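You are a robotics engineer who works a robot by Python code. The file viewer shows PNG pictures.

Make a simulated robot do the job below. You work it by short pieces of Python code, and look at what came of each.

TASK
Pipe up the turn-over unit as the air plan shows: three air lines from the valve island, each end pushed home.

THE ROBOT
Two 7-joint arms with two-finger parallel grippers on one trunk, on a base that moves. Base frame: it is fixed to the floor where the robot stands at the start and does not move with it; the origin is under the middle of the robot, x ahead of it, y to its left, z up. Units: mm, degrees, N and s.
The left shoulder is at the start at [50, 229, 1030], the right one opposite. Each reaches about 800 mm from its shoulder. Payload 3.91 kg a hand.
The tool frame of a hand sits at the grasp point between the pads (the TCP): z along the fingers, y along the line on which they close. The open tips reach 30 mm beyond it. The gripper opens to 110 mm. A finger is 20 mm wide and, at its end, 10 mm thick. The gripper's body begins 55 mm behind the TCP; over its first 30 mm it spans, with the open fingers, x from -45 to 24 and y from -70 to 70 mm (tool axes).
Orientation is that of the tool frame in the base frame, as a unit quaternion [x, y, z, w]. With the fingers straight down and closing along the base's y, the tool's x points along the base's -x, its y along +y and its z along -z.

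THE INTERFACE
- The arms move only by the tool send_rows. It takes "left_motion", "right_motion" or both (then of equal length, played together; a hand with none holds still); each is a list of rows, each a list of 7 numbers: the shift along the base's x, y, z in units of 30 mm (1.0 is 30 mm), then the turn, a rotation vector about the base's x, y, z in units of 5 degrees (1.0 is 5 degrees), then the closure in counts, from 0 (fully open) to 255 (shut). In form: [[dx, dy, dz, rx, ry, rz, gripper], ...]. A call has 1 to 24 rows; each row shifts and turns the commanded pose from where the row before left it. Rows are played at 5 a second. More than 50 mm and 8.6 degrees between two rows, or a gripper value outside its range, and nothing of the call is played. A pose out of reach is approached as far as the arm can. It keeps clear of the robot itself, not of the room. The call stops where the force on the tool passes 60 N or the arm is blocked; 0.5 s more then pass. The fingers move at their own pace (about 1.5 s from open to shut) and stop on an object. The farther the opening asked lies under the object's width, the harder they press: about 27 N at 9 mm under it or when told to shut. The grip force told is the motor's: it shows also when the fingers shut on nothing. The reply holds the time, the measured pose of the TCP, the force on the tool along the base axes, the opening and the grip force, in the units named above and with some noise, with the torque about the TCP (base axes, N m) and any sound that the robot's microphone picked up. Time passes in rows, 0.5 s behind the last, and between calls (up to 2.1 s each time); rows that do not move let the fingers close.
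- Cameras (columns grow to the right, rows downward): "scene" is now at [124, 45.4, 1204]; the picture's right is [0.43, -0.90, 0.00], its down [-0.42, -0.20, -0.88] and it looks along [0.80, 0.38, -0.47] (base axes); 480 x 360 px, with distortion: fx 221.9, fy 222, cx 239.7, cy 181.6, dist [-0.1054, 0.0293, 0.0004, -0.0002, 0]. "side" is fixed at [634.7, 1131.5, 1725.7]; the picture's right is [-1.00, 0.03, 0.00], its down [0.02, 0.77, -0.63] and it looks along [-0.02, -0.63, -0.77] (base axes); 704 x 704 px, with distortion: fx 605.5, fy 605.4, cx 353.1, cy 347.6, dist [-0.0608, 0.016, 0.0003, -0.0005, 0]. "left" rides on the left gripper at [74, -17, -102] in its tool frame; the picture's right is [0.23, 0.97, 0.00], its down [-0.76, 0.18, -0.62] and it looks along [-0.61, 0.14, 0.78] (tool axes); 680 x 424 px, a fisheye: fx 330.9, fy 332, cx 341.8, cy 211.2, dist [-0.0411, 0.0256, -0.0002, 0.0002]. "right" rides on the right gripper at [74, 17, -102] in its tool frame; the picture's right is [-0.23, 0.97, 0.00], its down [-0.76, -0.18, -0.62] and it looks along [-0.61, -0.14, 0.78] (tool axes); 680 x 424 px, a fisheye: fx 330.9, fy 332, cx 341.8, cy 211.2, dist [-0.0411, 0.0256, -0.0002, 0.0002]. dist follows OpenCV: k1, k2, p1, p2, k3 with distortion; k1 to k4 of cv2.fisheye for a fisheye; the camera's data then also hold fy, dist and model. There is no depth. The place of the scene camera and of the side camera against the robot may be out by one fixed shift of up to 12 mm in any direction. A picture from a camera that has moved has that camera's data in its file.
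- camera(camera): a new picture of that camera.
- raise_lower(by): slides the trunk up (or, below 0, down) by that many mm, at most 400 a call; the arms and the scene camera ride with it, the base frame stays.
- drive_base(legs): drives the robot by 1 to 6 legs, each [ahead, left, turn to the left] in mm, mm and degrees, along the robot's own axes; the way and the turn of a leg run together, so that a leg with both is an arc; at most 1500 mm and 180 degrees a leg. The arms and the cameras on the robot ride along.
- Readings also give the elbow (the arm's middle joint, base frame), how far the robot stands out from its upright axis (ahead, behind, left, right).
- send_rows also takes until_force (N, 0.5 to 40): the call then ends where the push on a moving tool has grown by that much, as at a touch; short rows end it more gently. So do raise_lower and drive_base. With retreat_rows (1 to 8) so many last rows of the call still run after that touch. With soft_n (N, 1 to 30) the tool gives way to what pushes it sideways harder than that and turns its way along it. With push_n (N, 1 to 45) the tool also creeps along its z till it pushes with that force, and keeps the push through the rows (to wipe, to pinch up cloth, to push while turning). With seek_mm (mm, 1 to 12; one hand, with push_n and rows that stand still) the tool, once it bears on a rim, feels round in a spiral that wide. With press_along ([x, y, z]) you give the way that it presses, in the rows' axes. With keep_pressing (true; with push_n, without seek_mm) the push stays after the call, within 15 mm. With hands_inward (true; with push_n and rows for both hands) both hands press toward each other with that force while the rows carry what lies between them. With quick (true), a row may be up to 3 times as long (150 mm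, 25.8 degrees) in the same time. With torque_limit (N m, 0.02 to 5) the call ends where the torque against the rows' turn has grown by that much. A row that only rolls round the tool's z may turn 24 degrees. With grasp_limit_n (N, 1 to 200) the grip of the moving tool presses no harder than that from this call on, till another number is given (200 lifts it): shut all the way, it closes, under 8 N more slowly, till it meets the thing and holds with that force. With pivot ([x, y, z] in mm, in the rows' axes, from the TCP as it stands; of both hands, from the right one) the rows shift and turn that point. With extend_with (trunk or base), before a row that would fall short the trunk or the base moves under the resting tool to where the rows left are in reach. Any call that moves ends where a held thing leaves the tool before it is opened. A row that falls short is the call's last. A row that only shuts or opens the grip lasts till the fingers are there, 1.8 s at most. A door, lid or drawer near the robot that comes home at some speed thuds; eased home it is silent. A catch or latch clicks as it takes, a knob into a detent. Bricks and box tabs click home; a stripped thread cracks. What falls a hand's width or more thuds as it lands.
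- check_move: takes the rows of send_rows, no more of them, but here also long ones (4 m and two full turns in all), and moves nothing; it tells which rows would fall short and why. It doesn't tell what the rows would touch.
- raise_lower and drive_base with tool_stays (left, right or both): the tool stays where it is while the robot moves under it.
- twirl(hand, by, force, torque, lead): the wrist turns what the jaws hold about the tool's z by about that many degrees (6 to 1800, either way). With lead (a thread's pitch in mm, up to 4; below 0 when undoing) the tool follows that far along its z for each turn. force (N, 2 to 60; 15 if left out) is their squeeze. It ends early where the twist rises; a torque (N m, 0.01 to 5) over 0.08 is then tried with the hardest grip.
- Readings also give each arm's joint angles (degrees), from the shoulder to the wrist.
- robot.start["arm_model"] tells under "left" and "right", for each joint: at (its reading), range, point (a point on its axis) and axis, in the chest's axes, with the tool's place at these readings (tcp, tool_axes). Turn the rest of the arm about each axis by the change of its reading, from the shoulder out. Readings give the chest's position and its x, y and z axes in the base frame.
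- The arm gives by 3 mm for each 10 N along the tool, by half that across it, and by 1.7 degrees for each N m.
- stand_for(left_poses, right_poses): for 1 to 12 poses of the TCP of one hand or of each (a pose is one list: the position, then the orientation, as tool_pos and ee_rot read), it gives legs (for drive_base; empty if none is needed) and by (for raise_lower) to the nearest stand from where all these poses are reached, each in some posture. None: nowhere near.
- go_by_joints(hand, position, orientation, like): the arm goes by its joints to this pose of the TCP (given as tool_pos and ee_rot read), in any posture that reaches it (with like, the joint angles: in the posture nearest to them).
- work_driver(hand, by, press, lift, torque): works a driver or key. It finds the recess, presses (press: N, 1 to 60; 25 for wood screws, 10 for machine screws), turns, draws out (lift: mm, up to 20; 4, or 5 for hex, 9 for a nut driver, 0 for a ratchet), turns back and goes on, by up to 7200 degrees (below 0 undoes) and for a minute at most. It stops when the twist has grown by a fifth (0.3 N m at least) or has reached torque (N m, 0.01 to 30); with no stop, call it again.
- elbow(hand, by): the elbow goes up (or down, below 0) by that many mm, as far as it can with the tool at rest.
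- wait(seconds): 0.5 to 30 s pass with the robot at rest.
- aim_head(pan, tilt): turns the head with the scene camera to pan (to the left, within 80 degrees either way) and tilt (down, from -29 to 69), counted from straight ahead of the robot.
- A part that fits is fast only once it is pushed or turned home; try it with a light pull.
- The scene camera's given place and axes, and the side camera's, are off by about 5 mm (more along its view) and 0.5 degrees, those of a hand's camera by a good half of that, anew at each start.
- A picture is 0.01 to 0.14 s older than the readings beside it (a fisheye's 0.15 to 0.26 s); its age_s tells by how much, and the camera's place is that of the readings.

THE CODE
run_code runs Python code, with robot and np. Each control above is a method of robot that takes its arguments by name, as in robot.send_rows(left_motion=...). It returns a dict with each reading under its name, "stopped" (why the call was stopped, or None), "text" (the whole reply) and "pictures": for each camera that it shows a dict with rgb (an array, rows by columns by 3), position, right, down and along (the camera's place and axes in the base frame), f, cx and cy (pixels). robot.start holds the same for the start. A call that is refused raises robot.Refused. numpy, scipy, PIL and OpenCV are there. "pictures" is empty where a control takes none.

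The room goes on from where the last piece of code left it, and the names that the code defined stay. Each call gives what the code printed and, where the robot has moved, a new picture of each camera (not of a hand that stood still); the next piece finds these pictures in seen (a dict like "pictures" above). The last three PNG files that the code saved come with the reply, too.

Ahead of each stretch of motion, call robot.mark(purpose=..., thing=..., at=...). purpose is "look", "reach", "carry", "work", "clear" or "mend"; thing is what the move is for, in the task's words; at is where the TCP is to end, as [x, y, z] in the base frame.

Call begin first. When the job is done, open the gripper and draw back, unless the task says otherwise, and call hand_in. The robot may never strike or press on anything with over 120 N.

Request:
begin()

```text
The code runs in /workdir/runs/start0.
t: 0.0
left_tool_pos: [308.6, 280.7, 1211.4]
left_ee_rot: [0.0, 1.0, 0.0, 0.0]
left_force: [-0.5, -0.6, -0.5]
left_wrist_torque: [0.01, 0.02, 0.01]
left_grip_width: 110.0
left_grasp_force: 0.0
left_joint angles: [-4.3, 137.6, 44.4, 91.4, -35.5, 113.5, -144.4]
left_elbow: [80.8, 427.8, 1265.7]
right_tool_pos: [415.5, -26.2, 1128.9]
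right_ee_rot: [0.0, 1.0, 0.0, 0.0]
right_force: [0.2, -0.2, 0.0]
right_wrist_torque: [0.03, 0.04, 0.04]
right_grip_width: 110.1
right_grasp_force: 0.1
right_joint angles: [119.1, 12.2, -75.8, 75.0, -65.3, 115.2, -107.9]
right_elbow: [315.6, -276.0, 1184.4]
trunk travel left (down, up): [-250.0, 253.0]
robot x, y, heading: [3.4, -1.2, -0.1]
stands out: [460.0, 295.0, 502.0, 343.0]
chest position: [0.8, -0.3, 1029.2]
chest axes: [[1.0, 0.0, 0.0], [0.0, 1.0, 0.0], [0.0, 0.0, 1.0]]
head pan, tilt: [25.6, 27.9]
at 0 s; pictures: scene, right, left, side
```

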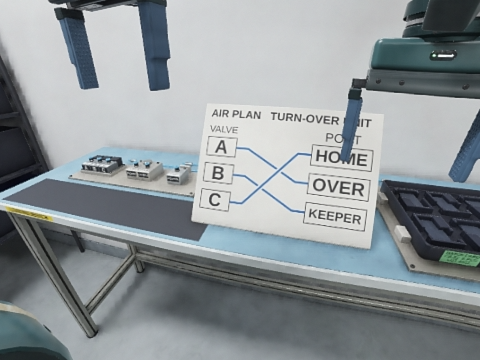

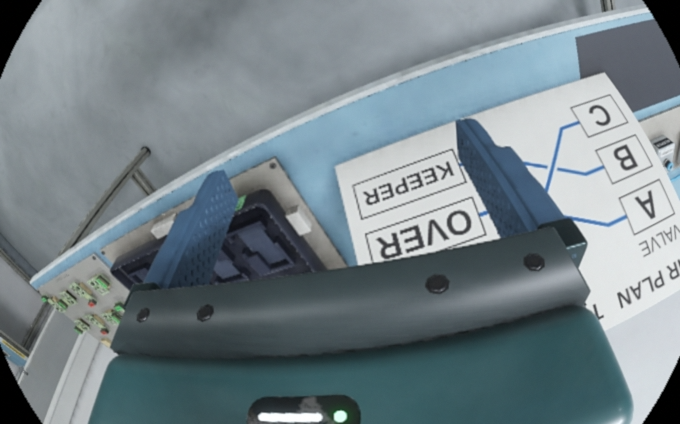

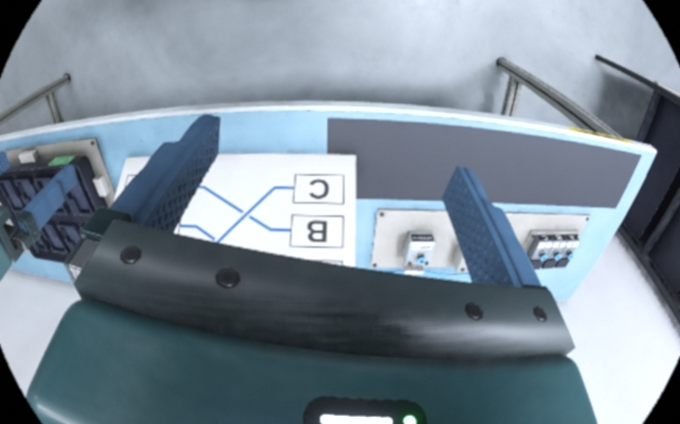

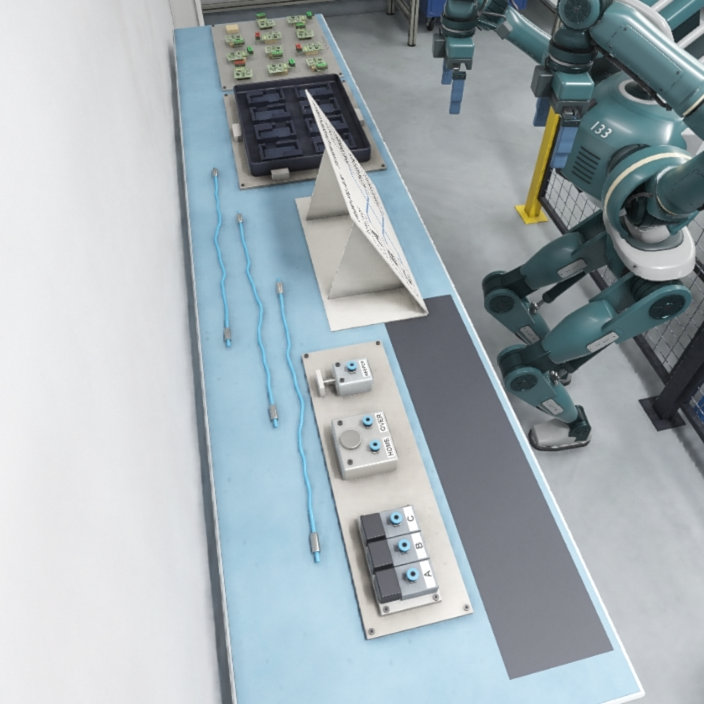

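```python
from PIL import Image
import cv2, json
S=robot.start
print(S.keys())
for k,v in S['pictures'].items():
    print(k,{a:(b if a!='rgb' else b.shape) for a,b in v.items()})
print(S['arm_model'])
def crop(pic,box,sc,name):
    im=Image.fromarray(pic['rgb']).crop(box)
    im=im.resize((int(im.width*sc),int(im.height*sc)),Image.BICUBIC); im.save(name)
P=S['pictures']
crop(P['side'],(280,320,500,660),4,'a.png')
crop(P['side'],(180,140,360,440),4,'b.png')
crop(P['scene'],(40,90,400,270),4,'c.png')
```

```text
dict_keys(['stopped', 'text', 't', 'left_tool_pos', 'left_ee_rot', 'left_force', 'left_wrist_torque', 'left_grip_width', 'left_grasp_force', 'left_joint angles', 'left_elbow', 'right_tool_pos', 'right_ee_rot', 'right_force', 'right_wrist_torque', 'right_grip_width', 'right_grasp_force', 'right_joint angles', 'right_elbow', 'trunk travel left (down, up)', 'robot x, y, heading', 'stands out', 'chest position', 'chest axes', 'head pan, tilt', 'pictures', 'arm_model'])
scene {'position': array([ 124. ,   45.4, 1204. ]), 'right': array([ 0.4328, -0.9015,  0.    ]), 'down': array([-0.4221, -0.2026, -0.8836]), 'along': array([ 0.7966,  0.3824, -0.4682]), 'f': 221.9, 'cx': 239.7, 'cy': 181.6, 'fy': 222.0, 'dist': array([-0.1054,  0.0293,  0.0004, -0.0002,  0.    ]), 'model': 'radial', 'age_s': 0.02, 'rgb': (360, 480, 3)}
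right {'position': array([ 341.2,   -8.9, 1232.5]), 'right': array([ 2.283e-01,  9.736e-01, -2.000e-04]), 'down': array([ 0.7609, -0.1782,  0.624 ]), 'along': array([ 0.6074, -0.1426, -0.7815]), 'f': 330.9, 'cx': 341.8, 'cy': 211.2, 'fy': 332.0, 'dist': array([-0.0411,  0.0256, -0.0002,  0.0002]), 'model': 'fisheye', 'age_s': 0.175, 'rgb': (424, 680, 3)}
left {'position': array([ 235.3,  265.2, 1313.3]), 'right': array([-2.288e-01,  9.735e-01,  9.000e-04]), 'down': array([0.7612, 0.1784, 0.6235]), 'along': array([ 0.6067,  0.1433, -0.7819]), 'f': 330.9, 'cx': 341.8, 'cy': 211.2, 'fy': 332.0, 'dist': array([-0.0411,  0.0256, -0.0002,  0.0002]), 'model': 'fisheye', 'age_s': 0.235, 'rgb': (424, 680, 3)}
side {'position': array([ 634.7, 1131.5, 1725.7]), 'right': array([-0.9997,  0.0256,  0.    ]), 'down': array([ 0.0198,  0.7733, -0.6337]), 'along': array([-0.0162, -0.6335, -0.7736]), 'f': 605.5, 'cx': 353.1, 'cy': 347.6, 'fy': 605.4, 'dist': array([-0.0608,  0.016 ,  0.0003, -0.0005,  0.    ]), 'model': 'radial', 'age_s': 0.113, 'rgb': (704, 704, 3)}
{'left': {'at': [-4.32, 137.62, 44.4, 91.38, -35.54, 113.46, -144.44], 'range': [[-66.0, 170.0], [-23.0, 147.0], [-147.0, 147.0], [2.0, 144.0], [-164.0, 164.0], [-115.0, 115.0], [-172.0, 172.0]], 'point': [[50.0, 164.6, 0.0], [50.0, 229.0, 0.0], [55.2, 291.7, 68.5], [82.2, 427.6, 236.7], [155.3, 389.7, 289.9], [307.6, 281.0, 371.2], [307.6, 281.0, 316.2]], 'axis': [[0.0, -1.0, 0.0], [0.9972, 0.0, -0.0753], [-0.0556, -0.6741, -0.7365], [0.6614, 0.5277, -0.533], [-0.7464, 0.5328, -0.3987], [0.581, 0.8139, 0.0001], [-0.0005, 0.0003, 1.0]], 'slides': [False, False, False, False, False, False, False], 'tcp': [307.7, 281.0, 181.2], 'tool_axes': [[-1.0, -0.0008, -0.0005], [-0.0008, 1.0, -0.0003], [0.0005, -0.0003, -1.0]]}, 'right': {'at':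 [119.13, 12.16, -75.81, 75.03, -65.26, 115.16, -107.87], 'range': [[-66.0, 170.0], [-23.0, 147.0], [-147.0, 147.0], [2.0, 144.0], [-164.0, 164.0], [-115.0, 115.0], [-172.0, 172.0]], 'point': [[50.0, -164.6, 0.0], [50.0, -229.0, 0.0], [129.4, -248.6, 44.3], [315.9, -275.4, 153.8], [358.8, -201.7, 202.2], [415.4, -26.0, 289.1], [415.4, -26.0, 234.1]], 'axis': [[0.0, -1.0, 0.0], [0.4868, 0.0, -0.8735], [0.8539, -0.2107, 0.4758], [-0.517, -0.2396, 0.8217], [0.2777, 0.8611, 0.4258], [-0.9517, 0.307, -0.0001], [0.0003, 0.0007, -1.0]], 'slides': [False, False, False, False, False, False, False], 'tcp': [415.5, -25.9, 99.1], 'tool_axes': [[-1.0, 0.0002, -0.0003], [0.0002, 1.0, 0.0007], [0.0003, 0.0007, -1.0]]}}
at 0 s; pictures: a.png, b.png, c.png
```

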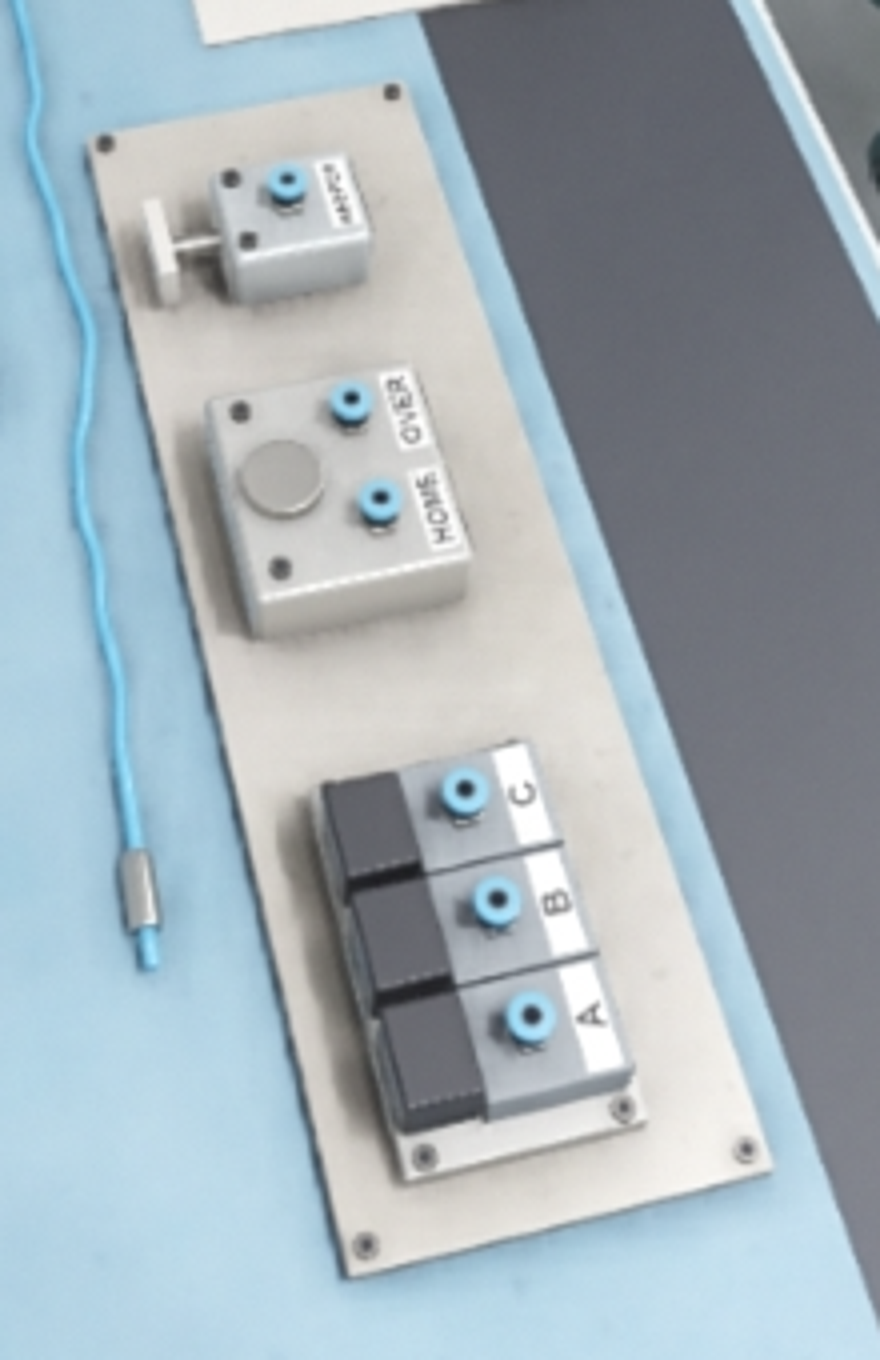

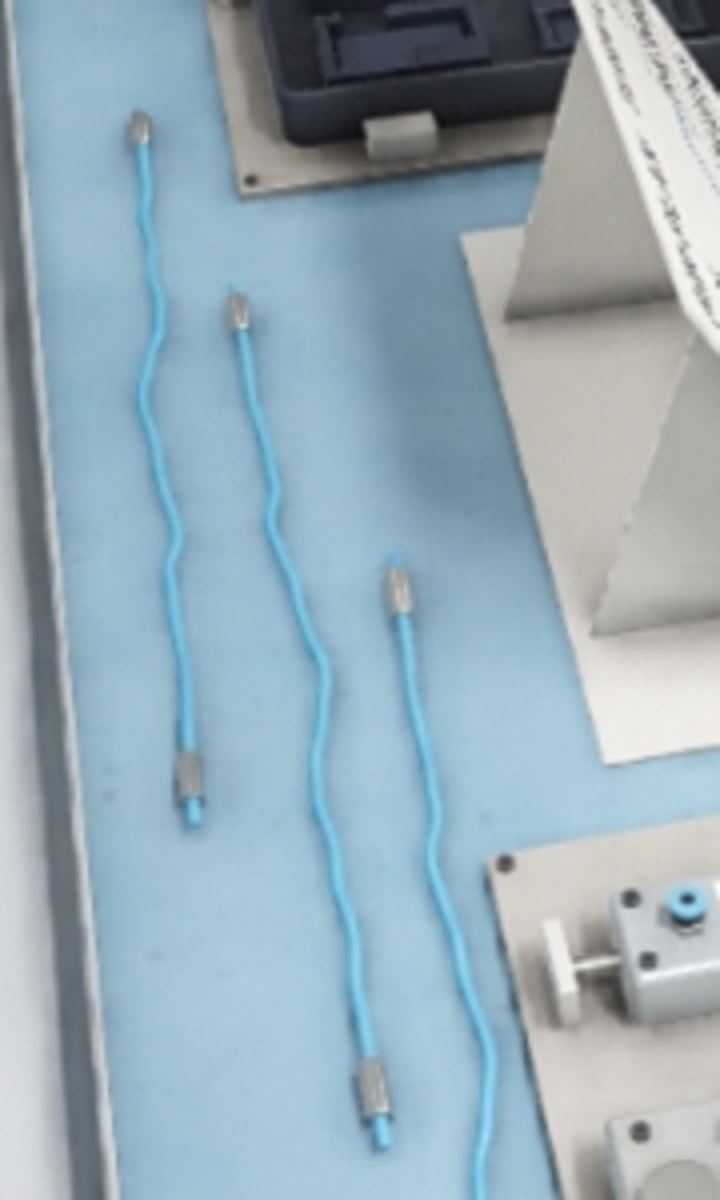

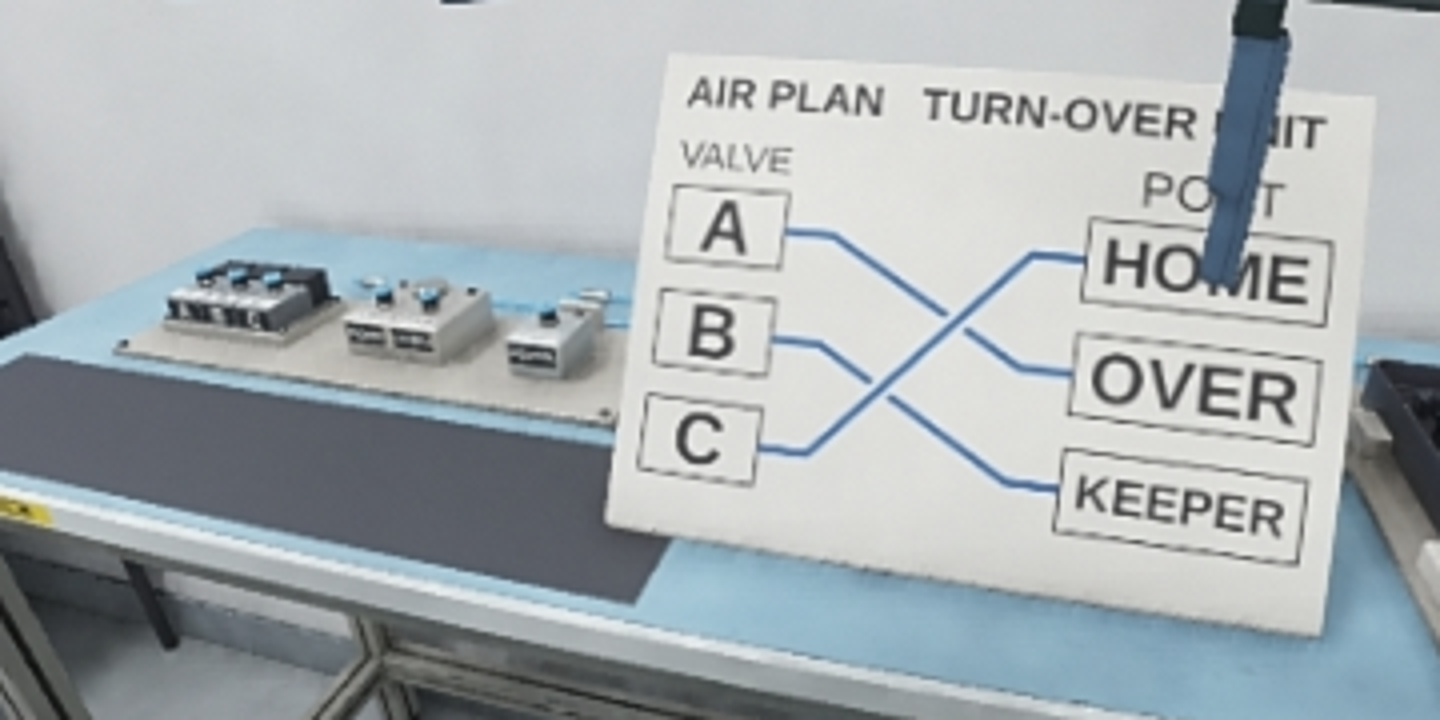

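```python
from scipy.spatial.transform import Rotation as Rot
def K(p): return np.array([[p['f'],0,p['cx']],[0,p.get('fy',p['f']),p['cy']],[0,0,1.]])
def Rc(p): return np.array([p['right'],p['down'],p['along']]).T
def ray(p,u,v):
    pt=np.array([[[u,v]]],float)
    if p['model']=='fisheye': n=cv2.fisheye.undistortPoints(pt,K(p),np.array(p['dist'],float))[0,0]
    else: n=cv2.undistortPointsIter(pt,K(p),np.array(p['dist'],float),None,None,(3,50,1e-9))[0,0]
    d=Rc(p)@np.array([n[0],n[1],1]); return np.array(p['position'],float),d/np.linalg.norm(d)
def proj(p,X):
    X=np.atleast_2d(np.array(X,float)); c=(X-p['position'])@Rc(p)
    if p['model']=='fisheye':
        r=np.hypot(c[:,0],c[:,1]); th=np.arctan2(r,c[:,2]); k=p['dist']
        td=th*(1+k[0]*th**2+k[1]*th**4+k[2]*th**6+k[3]*th**8)
        s=td/np.maximum(r,1e-9)
        o=np.c_[p['f']*c[:,0]*s+p['cx'],p['fy']*c[:,1]*s+p['cy']]
    else:
        o=cv2.projectPoints(c,np.zeros(3),np.zeros(3),K(p),np.array(p['dist'],float))[0][:,0]
    return o if len(o)>1 else o[0]
def onz(p,u,v,z):
    o,d=ray(p,u,v); return o+d*(z-o[2])/d[2]
def tri(*obs):
    A=np.zeros((3,3));b=np.zeros(3);rs=[ray(*o) for o in obs]
    for o,d in rs:
        M=np.eye(3)-np.outer(d,d);A+=M;b+=M@o
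    X=np.linalg.solve(A,b)
    return X,[round(float(np.linalg.norm(np.cross(X-o,d))),1) for o,d in rs]
def shot(cam,n=4):
    ps=[robot.camera(camera=cam)['pictures'][cam] for i in range(n)]
    p=dict(ps[-1]); p['rgb']=np.mean([q['rgb'].astype(float) for q in ps],0).round().astype(np.uint8)
    for k in ['position','right','down','along']: p[k]=np.mean([q[k] for q in ps],0)
    return p
from PIL import ImageDraw
def crop(pic,box,sc,name,pts=None,grid=0):
    im=Image.fromarray(pic['rgb']).crop(box)
    im=im.resize((int(im.width*sc),int(im.height*sc)),Image.BICUBIC)
    d=ImageDraw.Draw(im)
    if grid:
        for x in range((box[0]//grid+1)*grid,box[2],grid):
            X=(x-box[0]+.5)*sc; d.line([X,0,X,8],fill=(255,0,0)); d.text((X+2,8),str(x),fill=(255,0,0))
        for y in range((box[1]//grid+1)*grid,box[3],grid):
            Y=(y-box[1]+.5)*sc; d.line([0,Y,8,Y],fill=(255,0,0)); d.text((10,Y-5),str(y),fill=(255,0,0))
    if pts is not None:
        for u,v in np.atleast_2d(pts):
            X=(u-box[0]+.5)*sc;Y=(v-box[1]+.5)*sc
            d.line([X-5,Y,X+5,Y],fill=(255,0,0));d.line([X,Y-5,X,Y+5],fill=(255,0,0))
    im.save(name)
def uc(box,sc,X,Y): return (box[0]+X/sc-.5,box[1]+Y/sc-.5)
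np.set_printoptions(precision=2,suppress=True)
side0=shot('side',6); scene0=shot('scene',6); left0=shot('left',6)
crop(left0,(360,180,620,300),5,'a.png',grid=20)
crop(scene0,(60,140,220,210),8,'b.png',grid=10)
r=robot.camera(camera='side'); print(r['text'])
```

```text
taken
at 0 s; pictures: a.png, b.png
```

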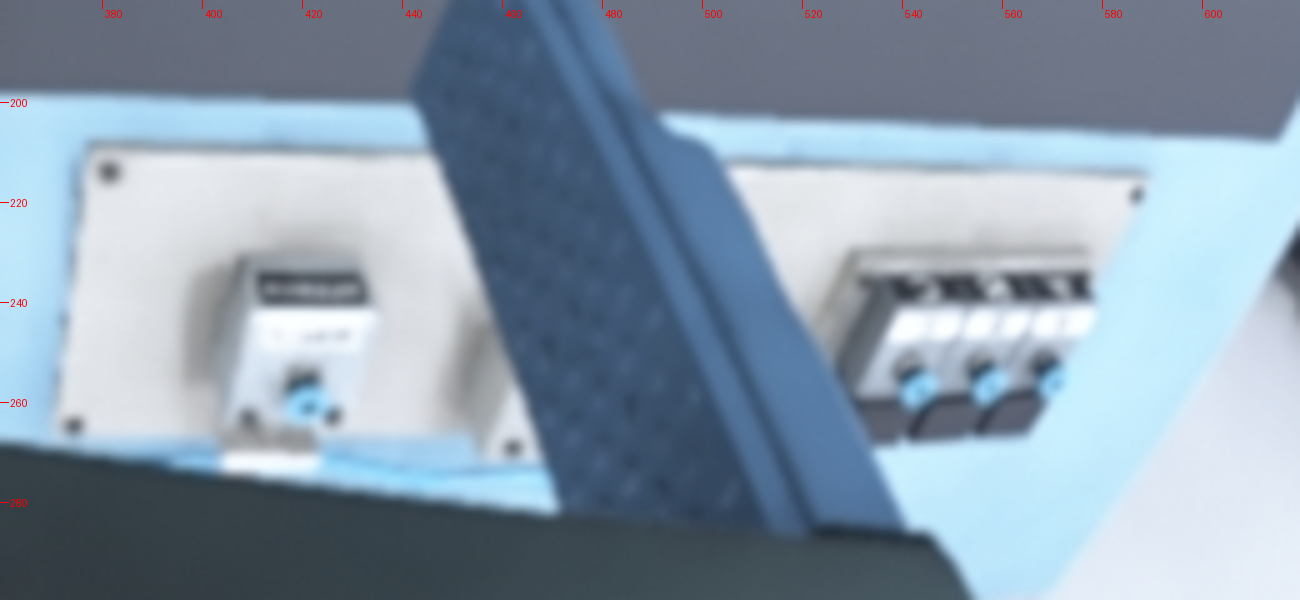

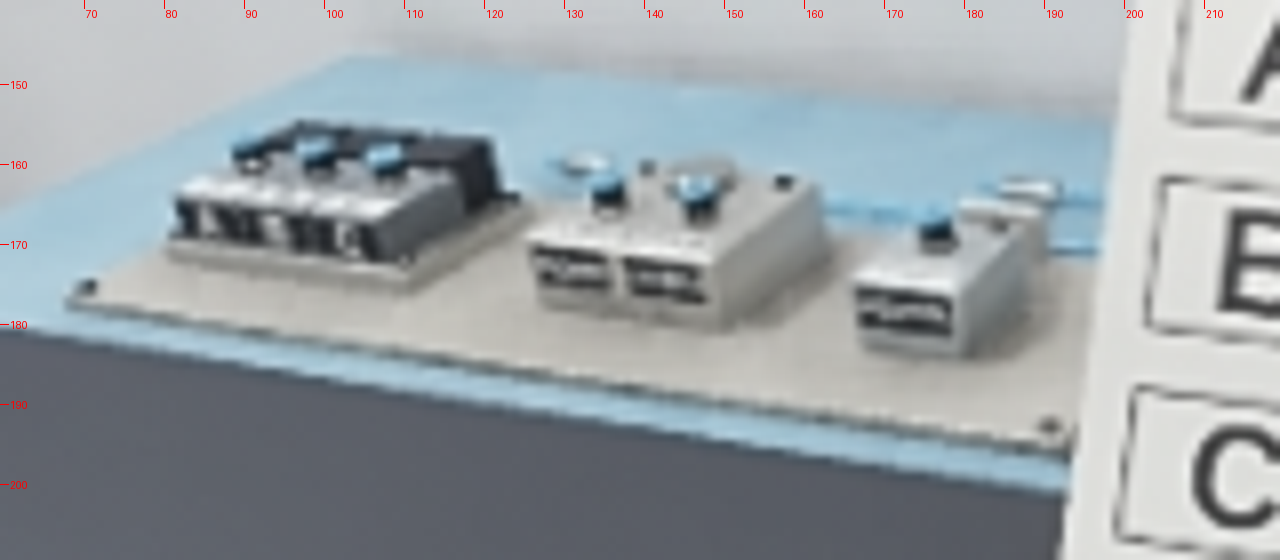

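```python
sb=(280,320,500,660)
sp={'K':(287,184),'O':(351,399),'H':(381,498),'C':(466,790),'B':(498,900),'A':(532,1016),'s1':(392,92),'s2':(104,144),'s3':(746,1149),'s4':(366,1244)}
sp={k:uc(sb,4,*v) for k,v in sp.items()}
lb=(360,180,620,300)
lp={'K':(309,405),'C':(920,388),'B':(990,385),'A':(1054,383),'s1':(109,172),'s2':(73,426),'s3':(1137,194)}
lp={k:uc(lb,5,*v) for k,v in lp.items()}
cb=(60,140,220,210)
cp={'A':(246,146),'B':(313,148),'C':(385,152),'H':(606,178),'O':(697,186),'K':(936,218),'s1':(1049,426),'s3':(87,286)}
cp={k:uc(cb,8,*v) for k,v in cp.items()}
for k in sp:
    o=[(side0,*sp[k])]
    if k in lp: print(k,'side+left',*tri(o[0],(left0,*lp[k])))
    if k in cp: print(k,'side+scene',*tri(o[0],(scene0,*cp[k])))
    if k in cp and k in lp: print(k,'left+scene',*tri((left0,*lp[k]),(scene0,*cp[k])))
crop(side0,(295,515,335,575),14,'a.png',grid=5)
crop(side0,(205,265,305,440),7,'b.png',grid=10)
crop(side0,(200,155,260,235),12,'c.png',grid=5)
```

```text
K side+left [622.41 505.09 913.85] [0.8, 0.8]
K side+scene [620.84 508.2  915.5 ] [1.4, 1.4]
K left+scene [615.7  502.38 919.14] [2.2, 2.2]
O side+scene [598.14 617.73 918.62] [1.4, 1.4]
H side+scene [588.42 662.25 918.15] [1.4, 1.4]
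C side+left [566.58 776.81 913.21] [2.0, 2.0]
C side+scene [564.65 780.77 918.93] [0.8, 0.8]
C left+scene [554.28 759.42 927.06] [2.8, 2.8]
B side+left [558.56 817.17 913.19] [2.3, 2.3]
B side+scene [555.8  820.74 917.79] [1.4, 1.4]
B left+scene [548.08 802.09 924.48] [3.7, 3.7]
A side+left [550.83 857.27 913.25] [3.0, 3.0]
A side+scene [547.09 860.14 915.6 ] [1.5, 1.5]
A left+scene [544.54 848.78 919.34] [4.5, 4.5]
s1 side+left [571.74 416.05 866.13] [0.6, 0.6]
s1 side+scene [570.34 419.89 868.48] [1.6, 1.6]
s1 left+scene [564.61 414.3  873.38] [2.2, 2.2]
s2 side+left [703.55 442.61 864.15] [0.3, 0.3]
s3 side+left [475.76 889.21 863.95] [2.8, 2.8]
s3 side+scene [473.35 892.17 869.44] [0.9, 0.9]
s3 left+scene [467.95 871.66 876.93] [3.7, 3.7]
at 0 s; pictures: a.png, b.png, c.png
```

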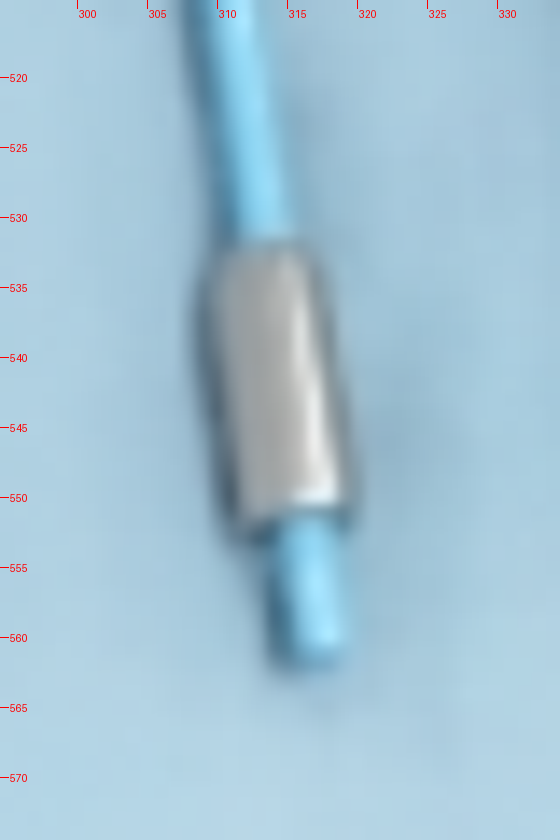

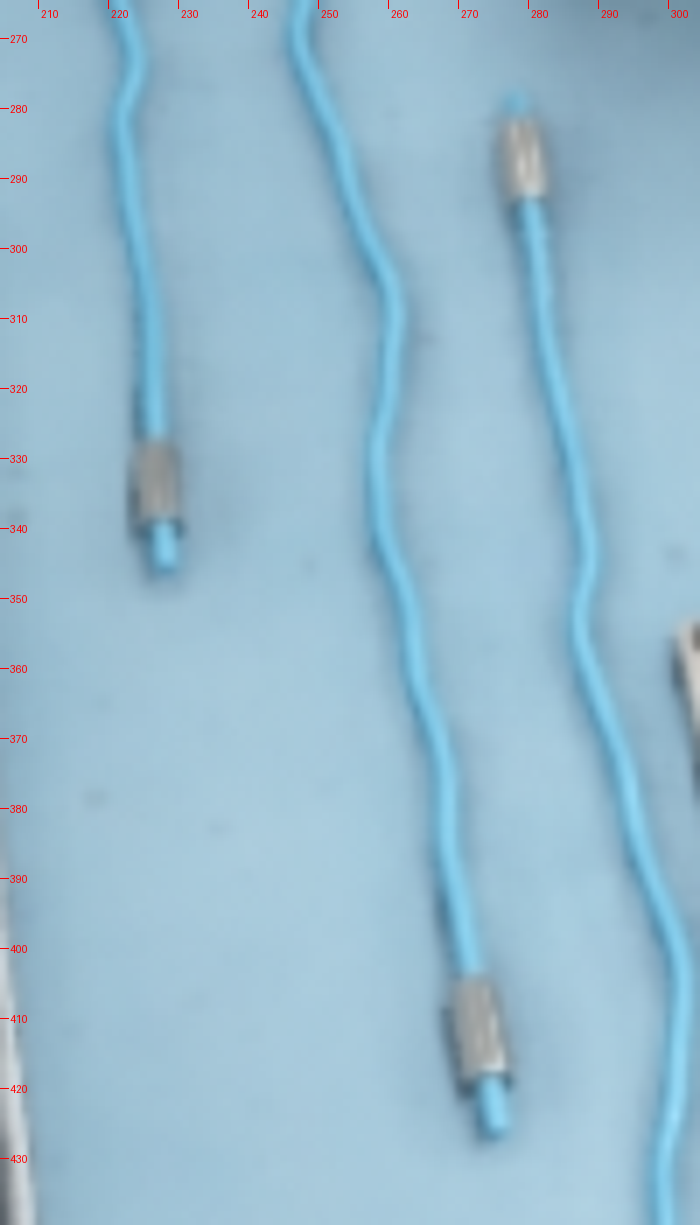

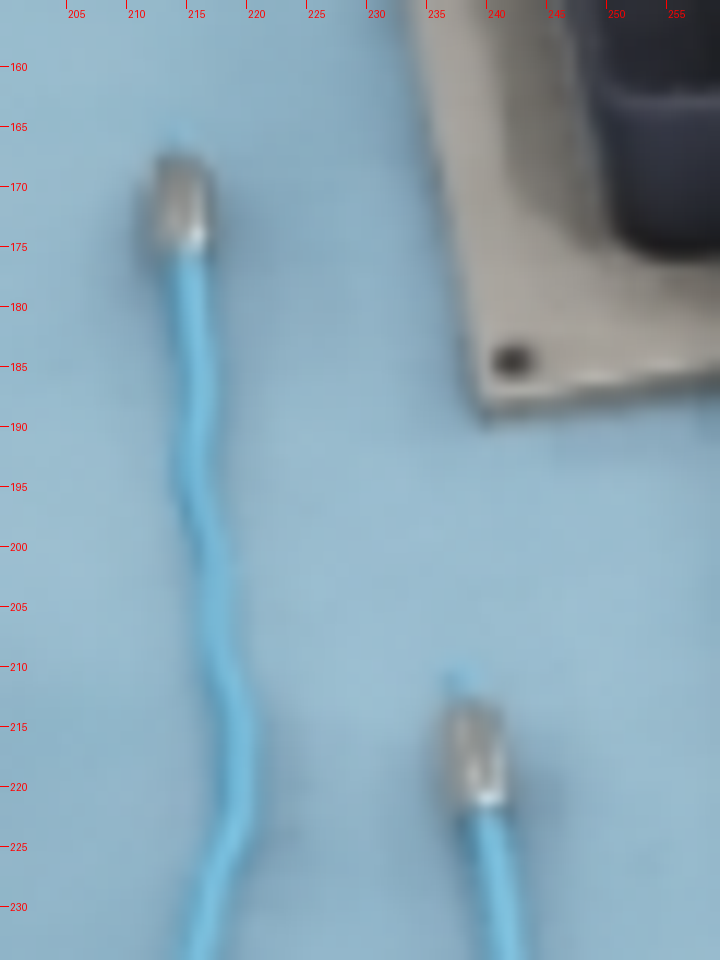

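```python
zt=866
ends={'1a':[(317,561.5),(315.8,551.5),(313,532)],'1b':[(278,278.5),(278.8,282),(280,293)],
'2a':[(275,426.5),(273.8,419),(271.5,404)],'2b':[(237.5,210.5),(238.3,213.5),(239.8,222)],
'3a':[(228,346),(227.5,339.5),(226.3,327.5)],'3b':[(214,165.5),(214.3,168),(215,175.5)]}
E={}
for k,v in ends.items():
    E[k]=np.array([onz(side0,*q,zt) for q in v]); print(k,E[k].round(1).tolist(),np.linalg.norm(np.diff(E[k],axis=0),axis=1))
for i in '123': print(i,np.linalg.norm(E[i+'a'][0]-E[i+'b'][0]))
for n,q in {'bench front':(645,693),'bench front2':(452,290),'back1':(234,700),'back2':(175,30),'front far':(322,15),'sign base':(332,330),'sb2':(296,198),'sb3':(427,315)}.items(): print(n,onz(side0,*q,860))
# sign top corners
print(tri((side0,355,222),(scene0,207,103.5)),tri((side0,306,90),(scene0,384,114)))
print(tri((side0,427,315),(scene0,191.5,221)))
print('widths',np.linalg.norm(onz(side0,309.5,542,zt)-onz(side0,318.7,541,zt)),np.linalg.norm(onz(side0,309.5,522,zt)-onz(side0,314,521.5,zt)))
crop(side0,(380,500,430,600),12,'a.png',grid=5)
crop(side0,(270,80,460,340),5,'b.png',grid=10)
```

```text
1a [[678.4, 821.9, 866.0], [680.3, 807.2, 866.0], [684.8, 777.6, 866.0]] [14.85 29.92]
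1b [[764.3, 242.4, 866.0], [762.2, 252.6, 866.0], [758.1, 283.7, 866.0]] [10.38 31.4 ]
2a [[750.7, 593.5, 866.0], [753.5, 578.8, 866.0], [759.2, 548.4, 866.0]] [15.05 30.9 ]
2b [[868.4, 18.9, 866.0], [865.6, 29.8, 866.0], [859.3, 60.0, 866.0]] [11.29 30.91]
3a [[847.2, 417.8, 866.0], [849.7, 402.0, 866.0], [855.2, 372.2, 866.0]] [15.95 30.32]
3b [[944.3, -161.1, 866.0], [942.2, -150.4, 866.0], [936.6, -118.8, 866.0]] [10.93 32.05]
1 585.8035939592559
2 586.6089905755342
3 586.9401796015869
bench front [ 255.62 1006.32  860.  ]
bench front2 [414.03 278.05 860.  ]
back1 [782.36 996.79 860.  ]
back2 [1179.69 -973.65  860.  ]
front far [  686.02 -1073.78   860.  ]
sign base [655.41 378.49 860.  ]
sb2 [737.98 -31.31 860.  ]
sb3 [471.45 344.67 860.  ]
(array([ 613.68,  374.91, 1117.41]), [2.7, 2.7]) (array([ 699.47,  -35.46, 1119.64]), [2.2, 2.2])
(array([470.41, 344.63, 858.92]), [1.2, 1.2])
widths 13.474631711296894 6.7287581268559995
at 0 s; pictures: a.png, b.png
```

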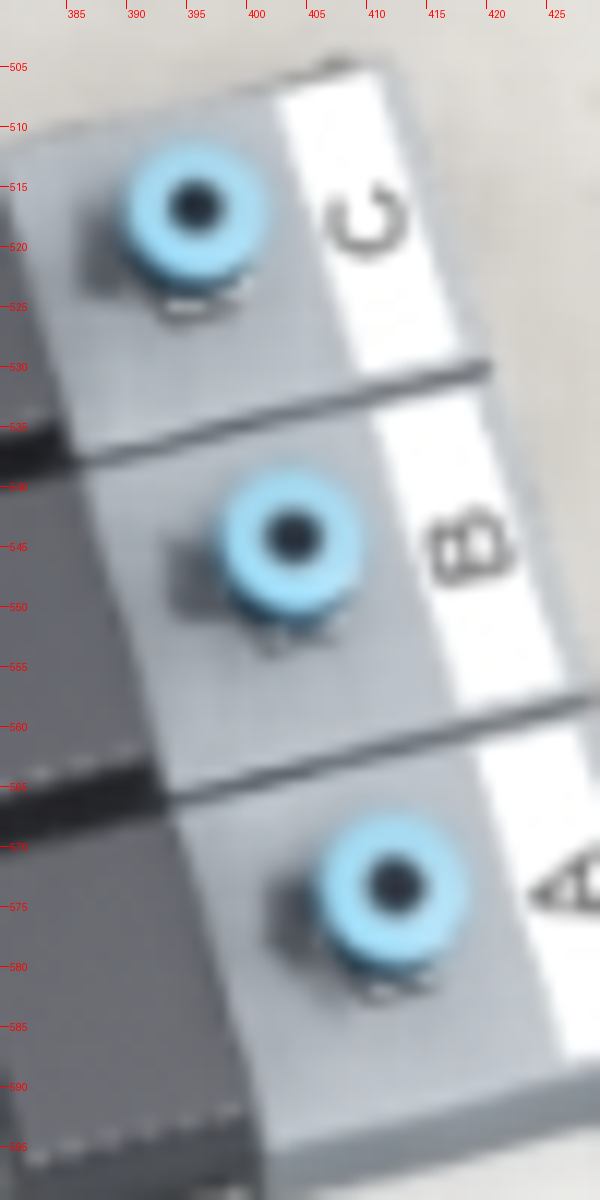

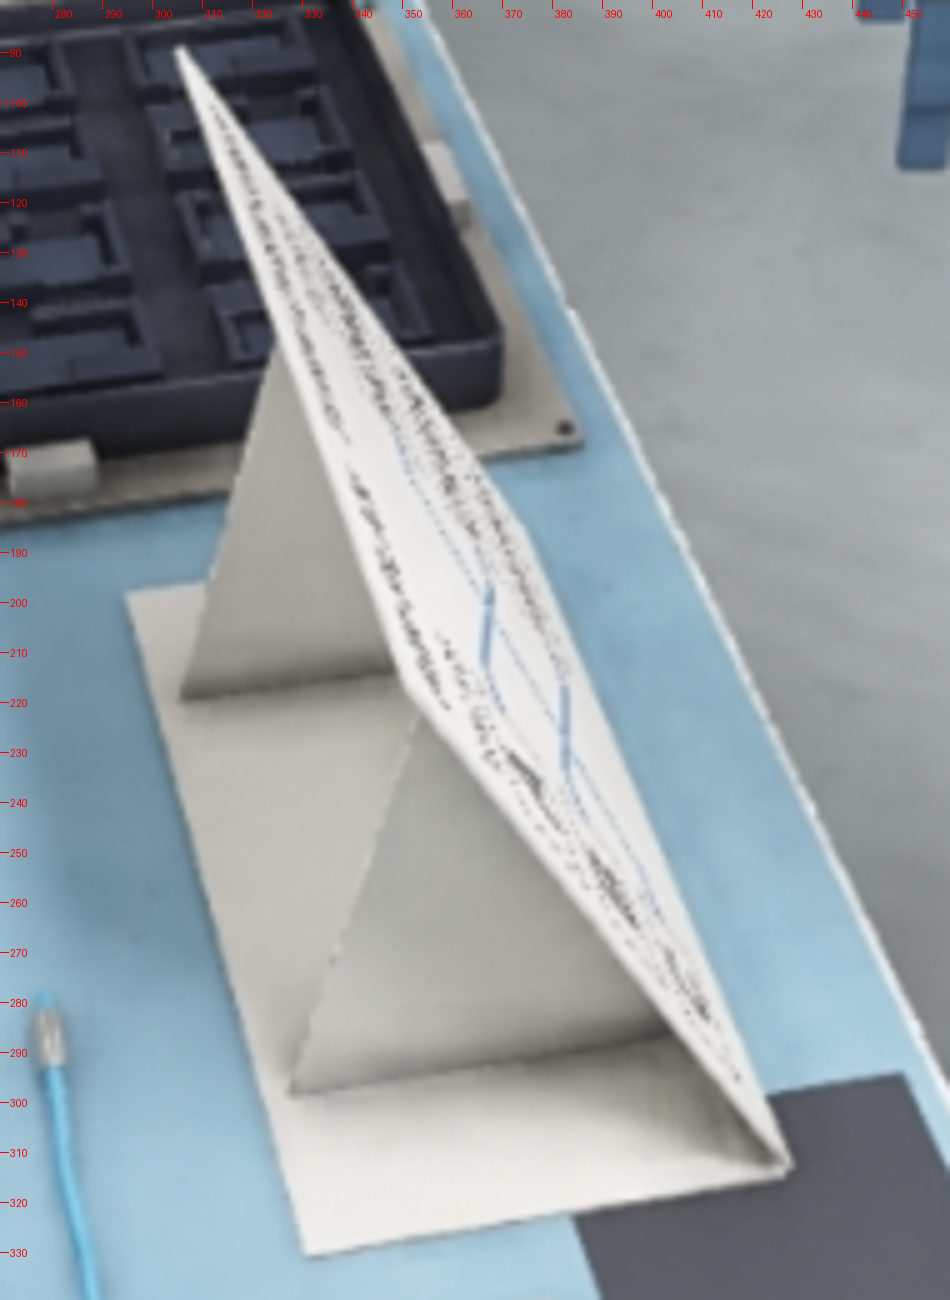

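```python
crop(side0,(420,0,704,470),3,'a.png',grid=20)
crop(scene0,(0,0,240,360),4,'b.png',grid=20)
crop(left0,(90,100,580,320),3,'c.png',grid=20)
th=np.radians(11.45); U=np.array([np.cos(th),np.sin(th),0]); V=np.array([-np.sin(th),np.cos(th),0]); Z=np.array([0,0,1.])
Bm=np.array([U,V,Z])
def B(X): return np.array(X)@Bm.T
def W(*b): return np.array(b if len(b)==3 else b[0],float)@Bm
for k in sp: print(k,B(onz(side0,*sp[k],914 if k[0]!='s' else 865)))
for k in E: print(k,B(E[k]).round(1).tolist())
```

```text
K [709.88 372.35 914.  ]
O [709.   482.63 914.  ]
H [708.43 528.79 914.  ]
C [708.14 650.59 914.  ]
B [708.04 691.82 914.  ]
A [707.87 732.96 914.  ]
s1 [642.36 293.96 865.  ]
s2 [777.63 294.52 865.  ]
s3 [640.71 778.9  865.  ]
s4 [775.24 779.18 865.  ]
1a [[828.1, 670.9, 866.0], [827.0, 656.1, 866.0], [825.5, 626.2, 866.0]]
1b [[797.2, 85.9, 866.0], [797.1, 96.3, 866.0], [799.4, 127.6, 866.0]]
2a [[853.6, 432.7, 866.0], [853.4, 417.7, 866.0], [852.9, 386.8, 866.0]]
2b [[854.9, -153.9, 866.0], [854.2, -142.6, 866.0], [854.1, -111.7, 866.0]]
3a [[913.2, 241.3, 866.0], [912.6, 225.3, 866.0], [912.1, 195.0, 866.0]]
3b [[893.5, -345.3, 866.0], [893.6, -334.4, 866.0], [894.3, -302.4, 866.0]]
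at 0 s; pictures: a.png, b.png, c.png
```

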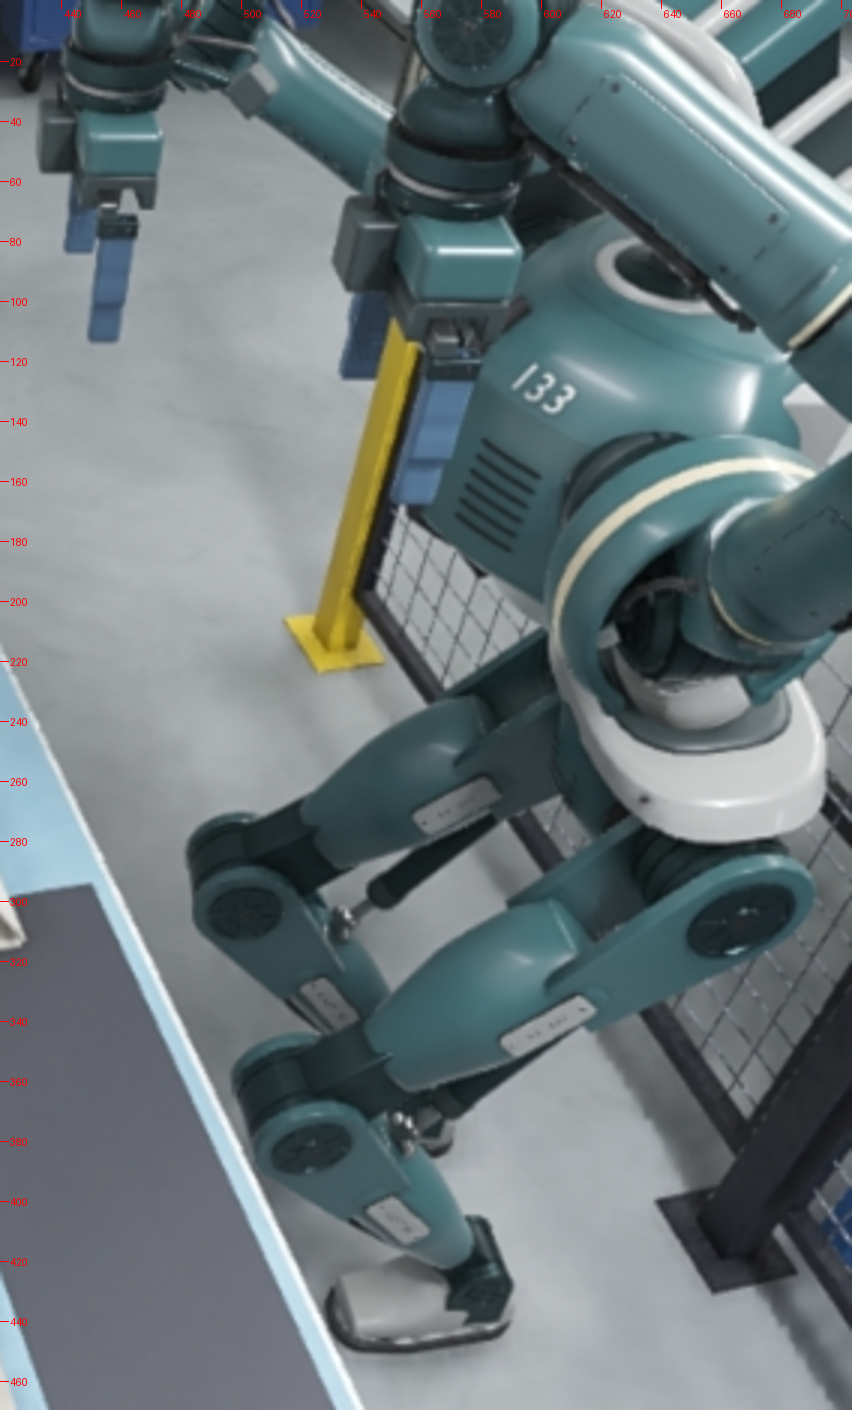

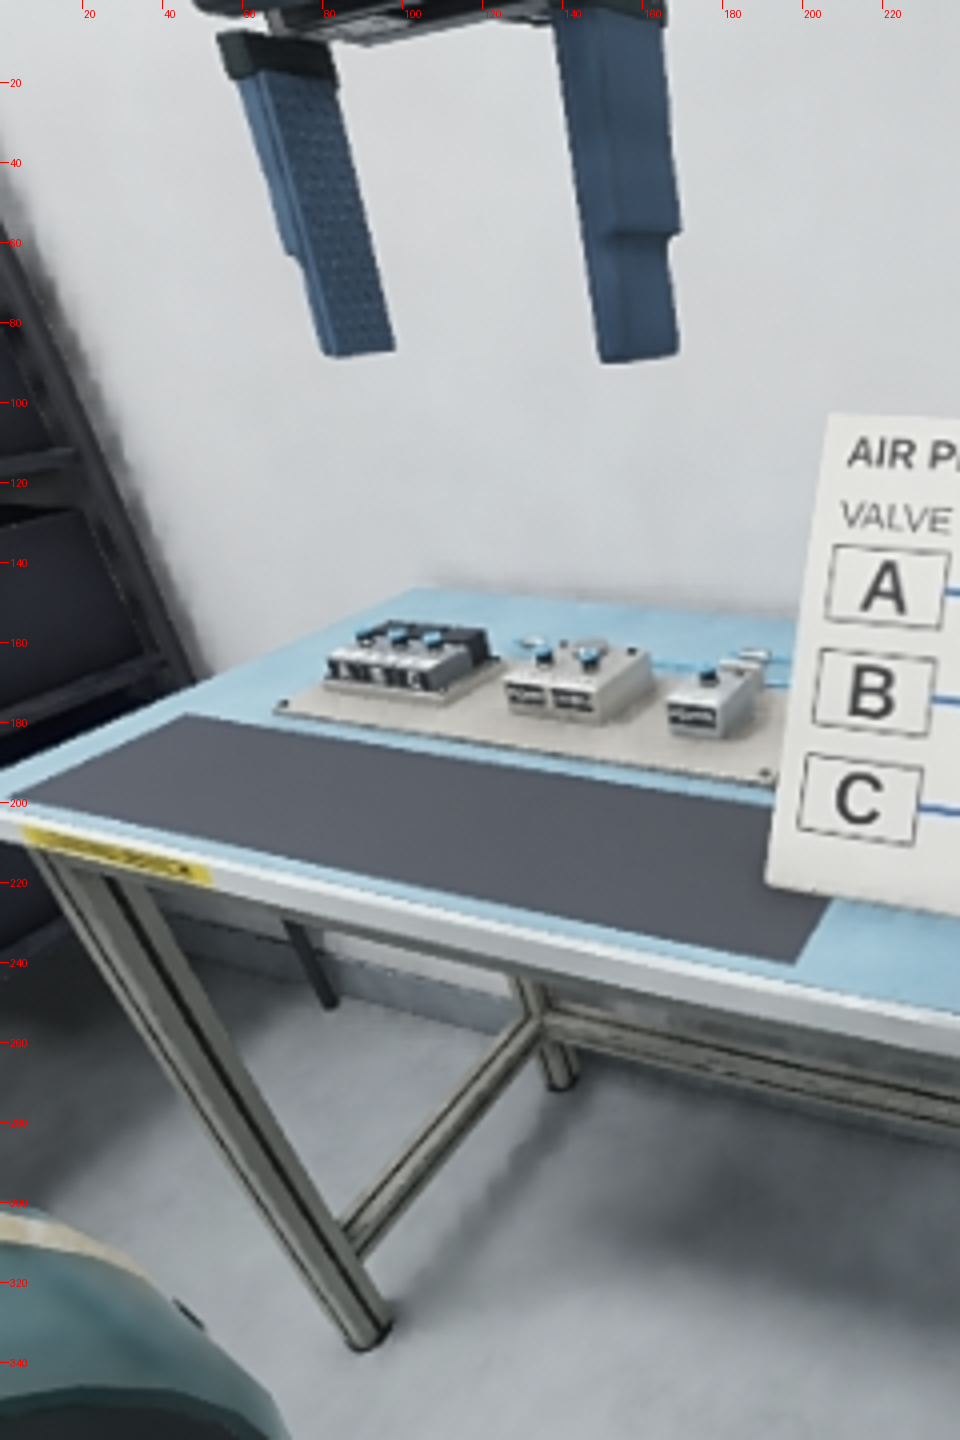

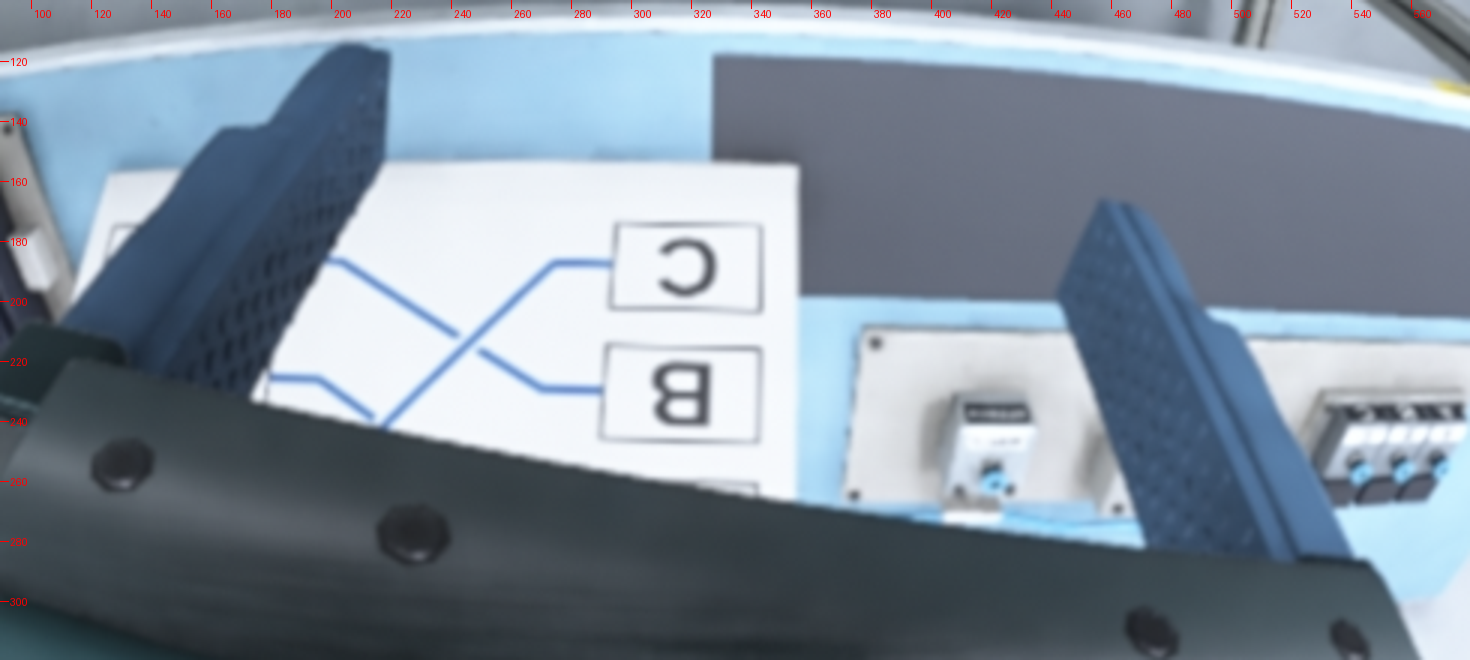

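```python
def Rm(q): return Rot.from_quat(q).as_matrix()
def T2W(r,h,p): return np.array(r[h+'_tool_pos'])+np.array(p,float)@Rm(r[h+'_ee_rot']).T
pts=[(x,y,30) for x in(-10,10) for y in (-55,55)]+[(10,-65,30),(10,65,30),(10,55,0),(10,-55,0),(0,0,0),(24,0,-55)]
crop(left0,(150,100,540,290),4,'a.png',pts=proj(left0,T2W(S,'left',pts)),grid=20)
print('leg',B(onz(scene0,92,333,0)),'rear leg',B(onz(scene0,140,270,0)),'wall base',B(onz(scene0,120,258,0)),B(onz(scene0,70,243,0)),'rack foot',B(onz(scene0,83,251,0)))
print('bench corner',B(onz(scene0,103,146.5,860)),B(onz(side0,645,693,860)))
print('wall base side',B(onz(side0,222,700,0)),B(onz(side0,222,700,860)),B(onz(side0,234,700,860)), B(onz(side0,196,20,0)))
# robot body
for n,q,y in [('knee',(498,360),110),('chest',(563,170),0),('chest top',(585,110),0),('toe',(529,436),110),('pelvis',(605,220),0)]:
    o,d=ray(side0,*q); print(n,o+d*(y-o[1])/d[1])
crop(side0,(150,0,330,704),2,'b.png',grid=20)
right0=shot('right',4)
crop(right0,(150,100,540,290),4,'c.png',pts=proj(right0,T2W(S,'right',pts)),grid=20)
```

```text
leg [499.82 912.66   0.  ] rear leg [932.67 917.45   0.  ] wall base [ 983.46 1124.97    0.  ] [ 994.99 1628.33    0.  ] rack foot [ 957.75 1451.11    0.  ]
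bench corner [956.43 935.23 860.  ] [450.3  935.54 860.  ]
wall base side [1111.63  654.86   -0.  ] [979.59 818.38 860.  ] [964.67 821.64 860.  ] [  931.64 -3474.24     0.  ]
knee [207.12 110.   411.6 ]
chest [140.43   0.   950.55]
chest top [ 132.21    0.   1094.52]
toe [ 25.3  110.    -2.23]
pelvis [ -0.11   0.   809.26]
at 0 s; pictures: a.png, b.png, c.png
```

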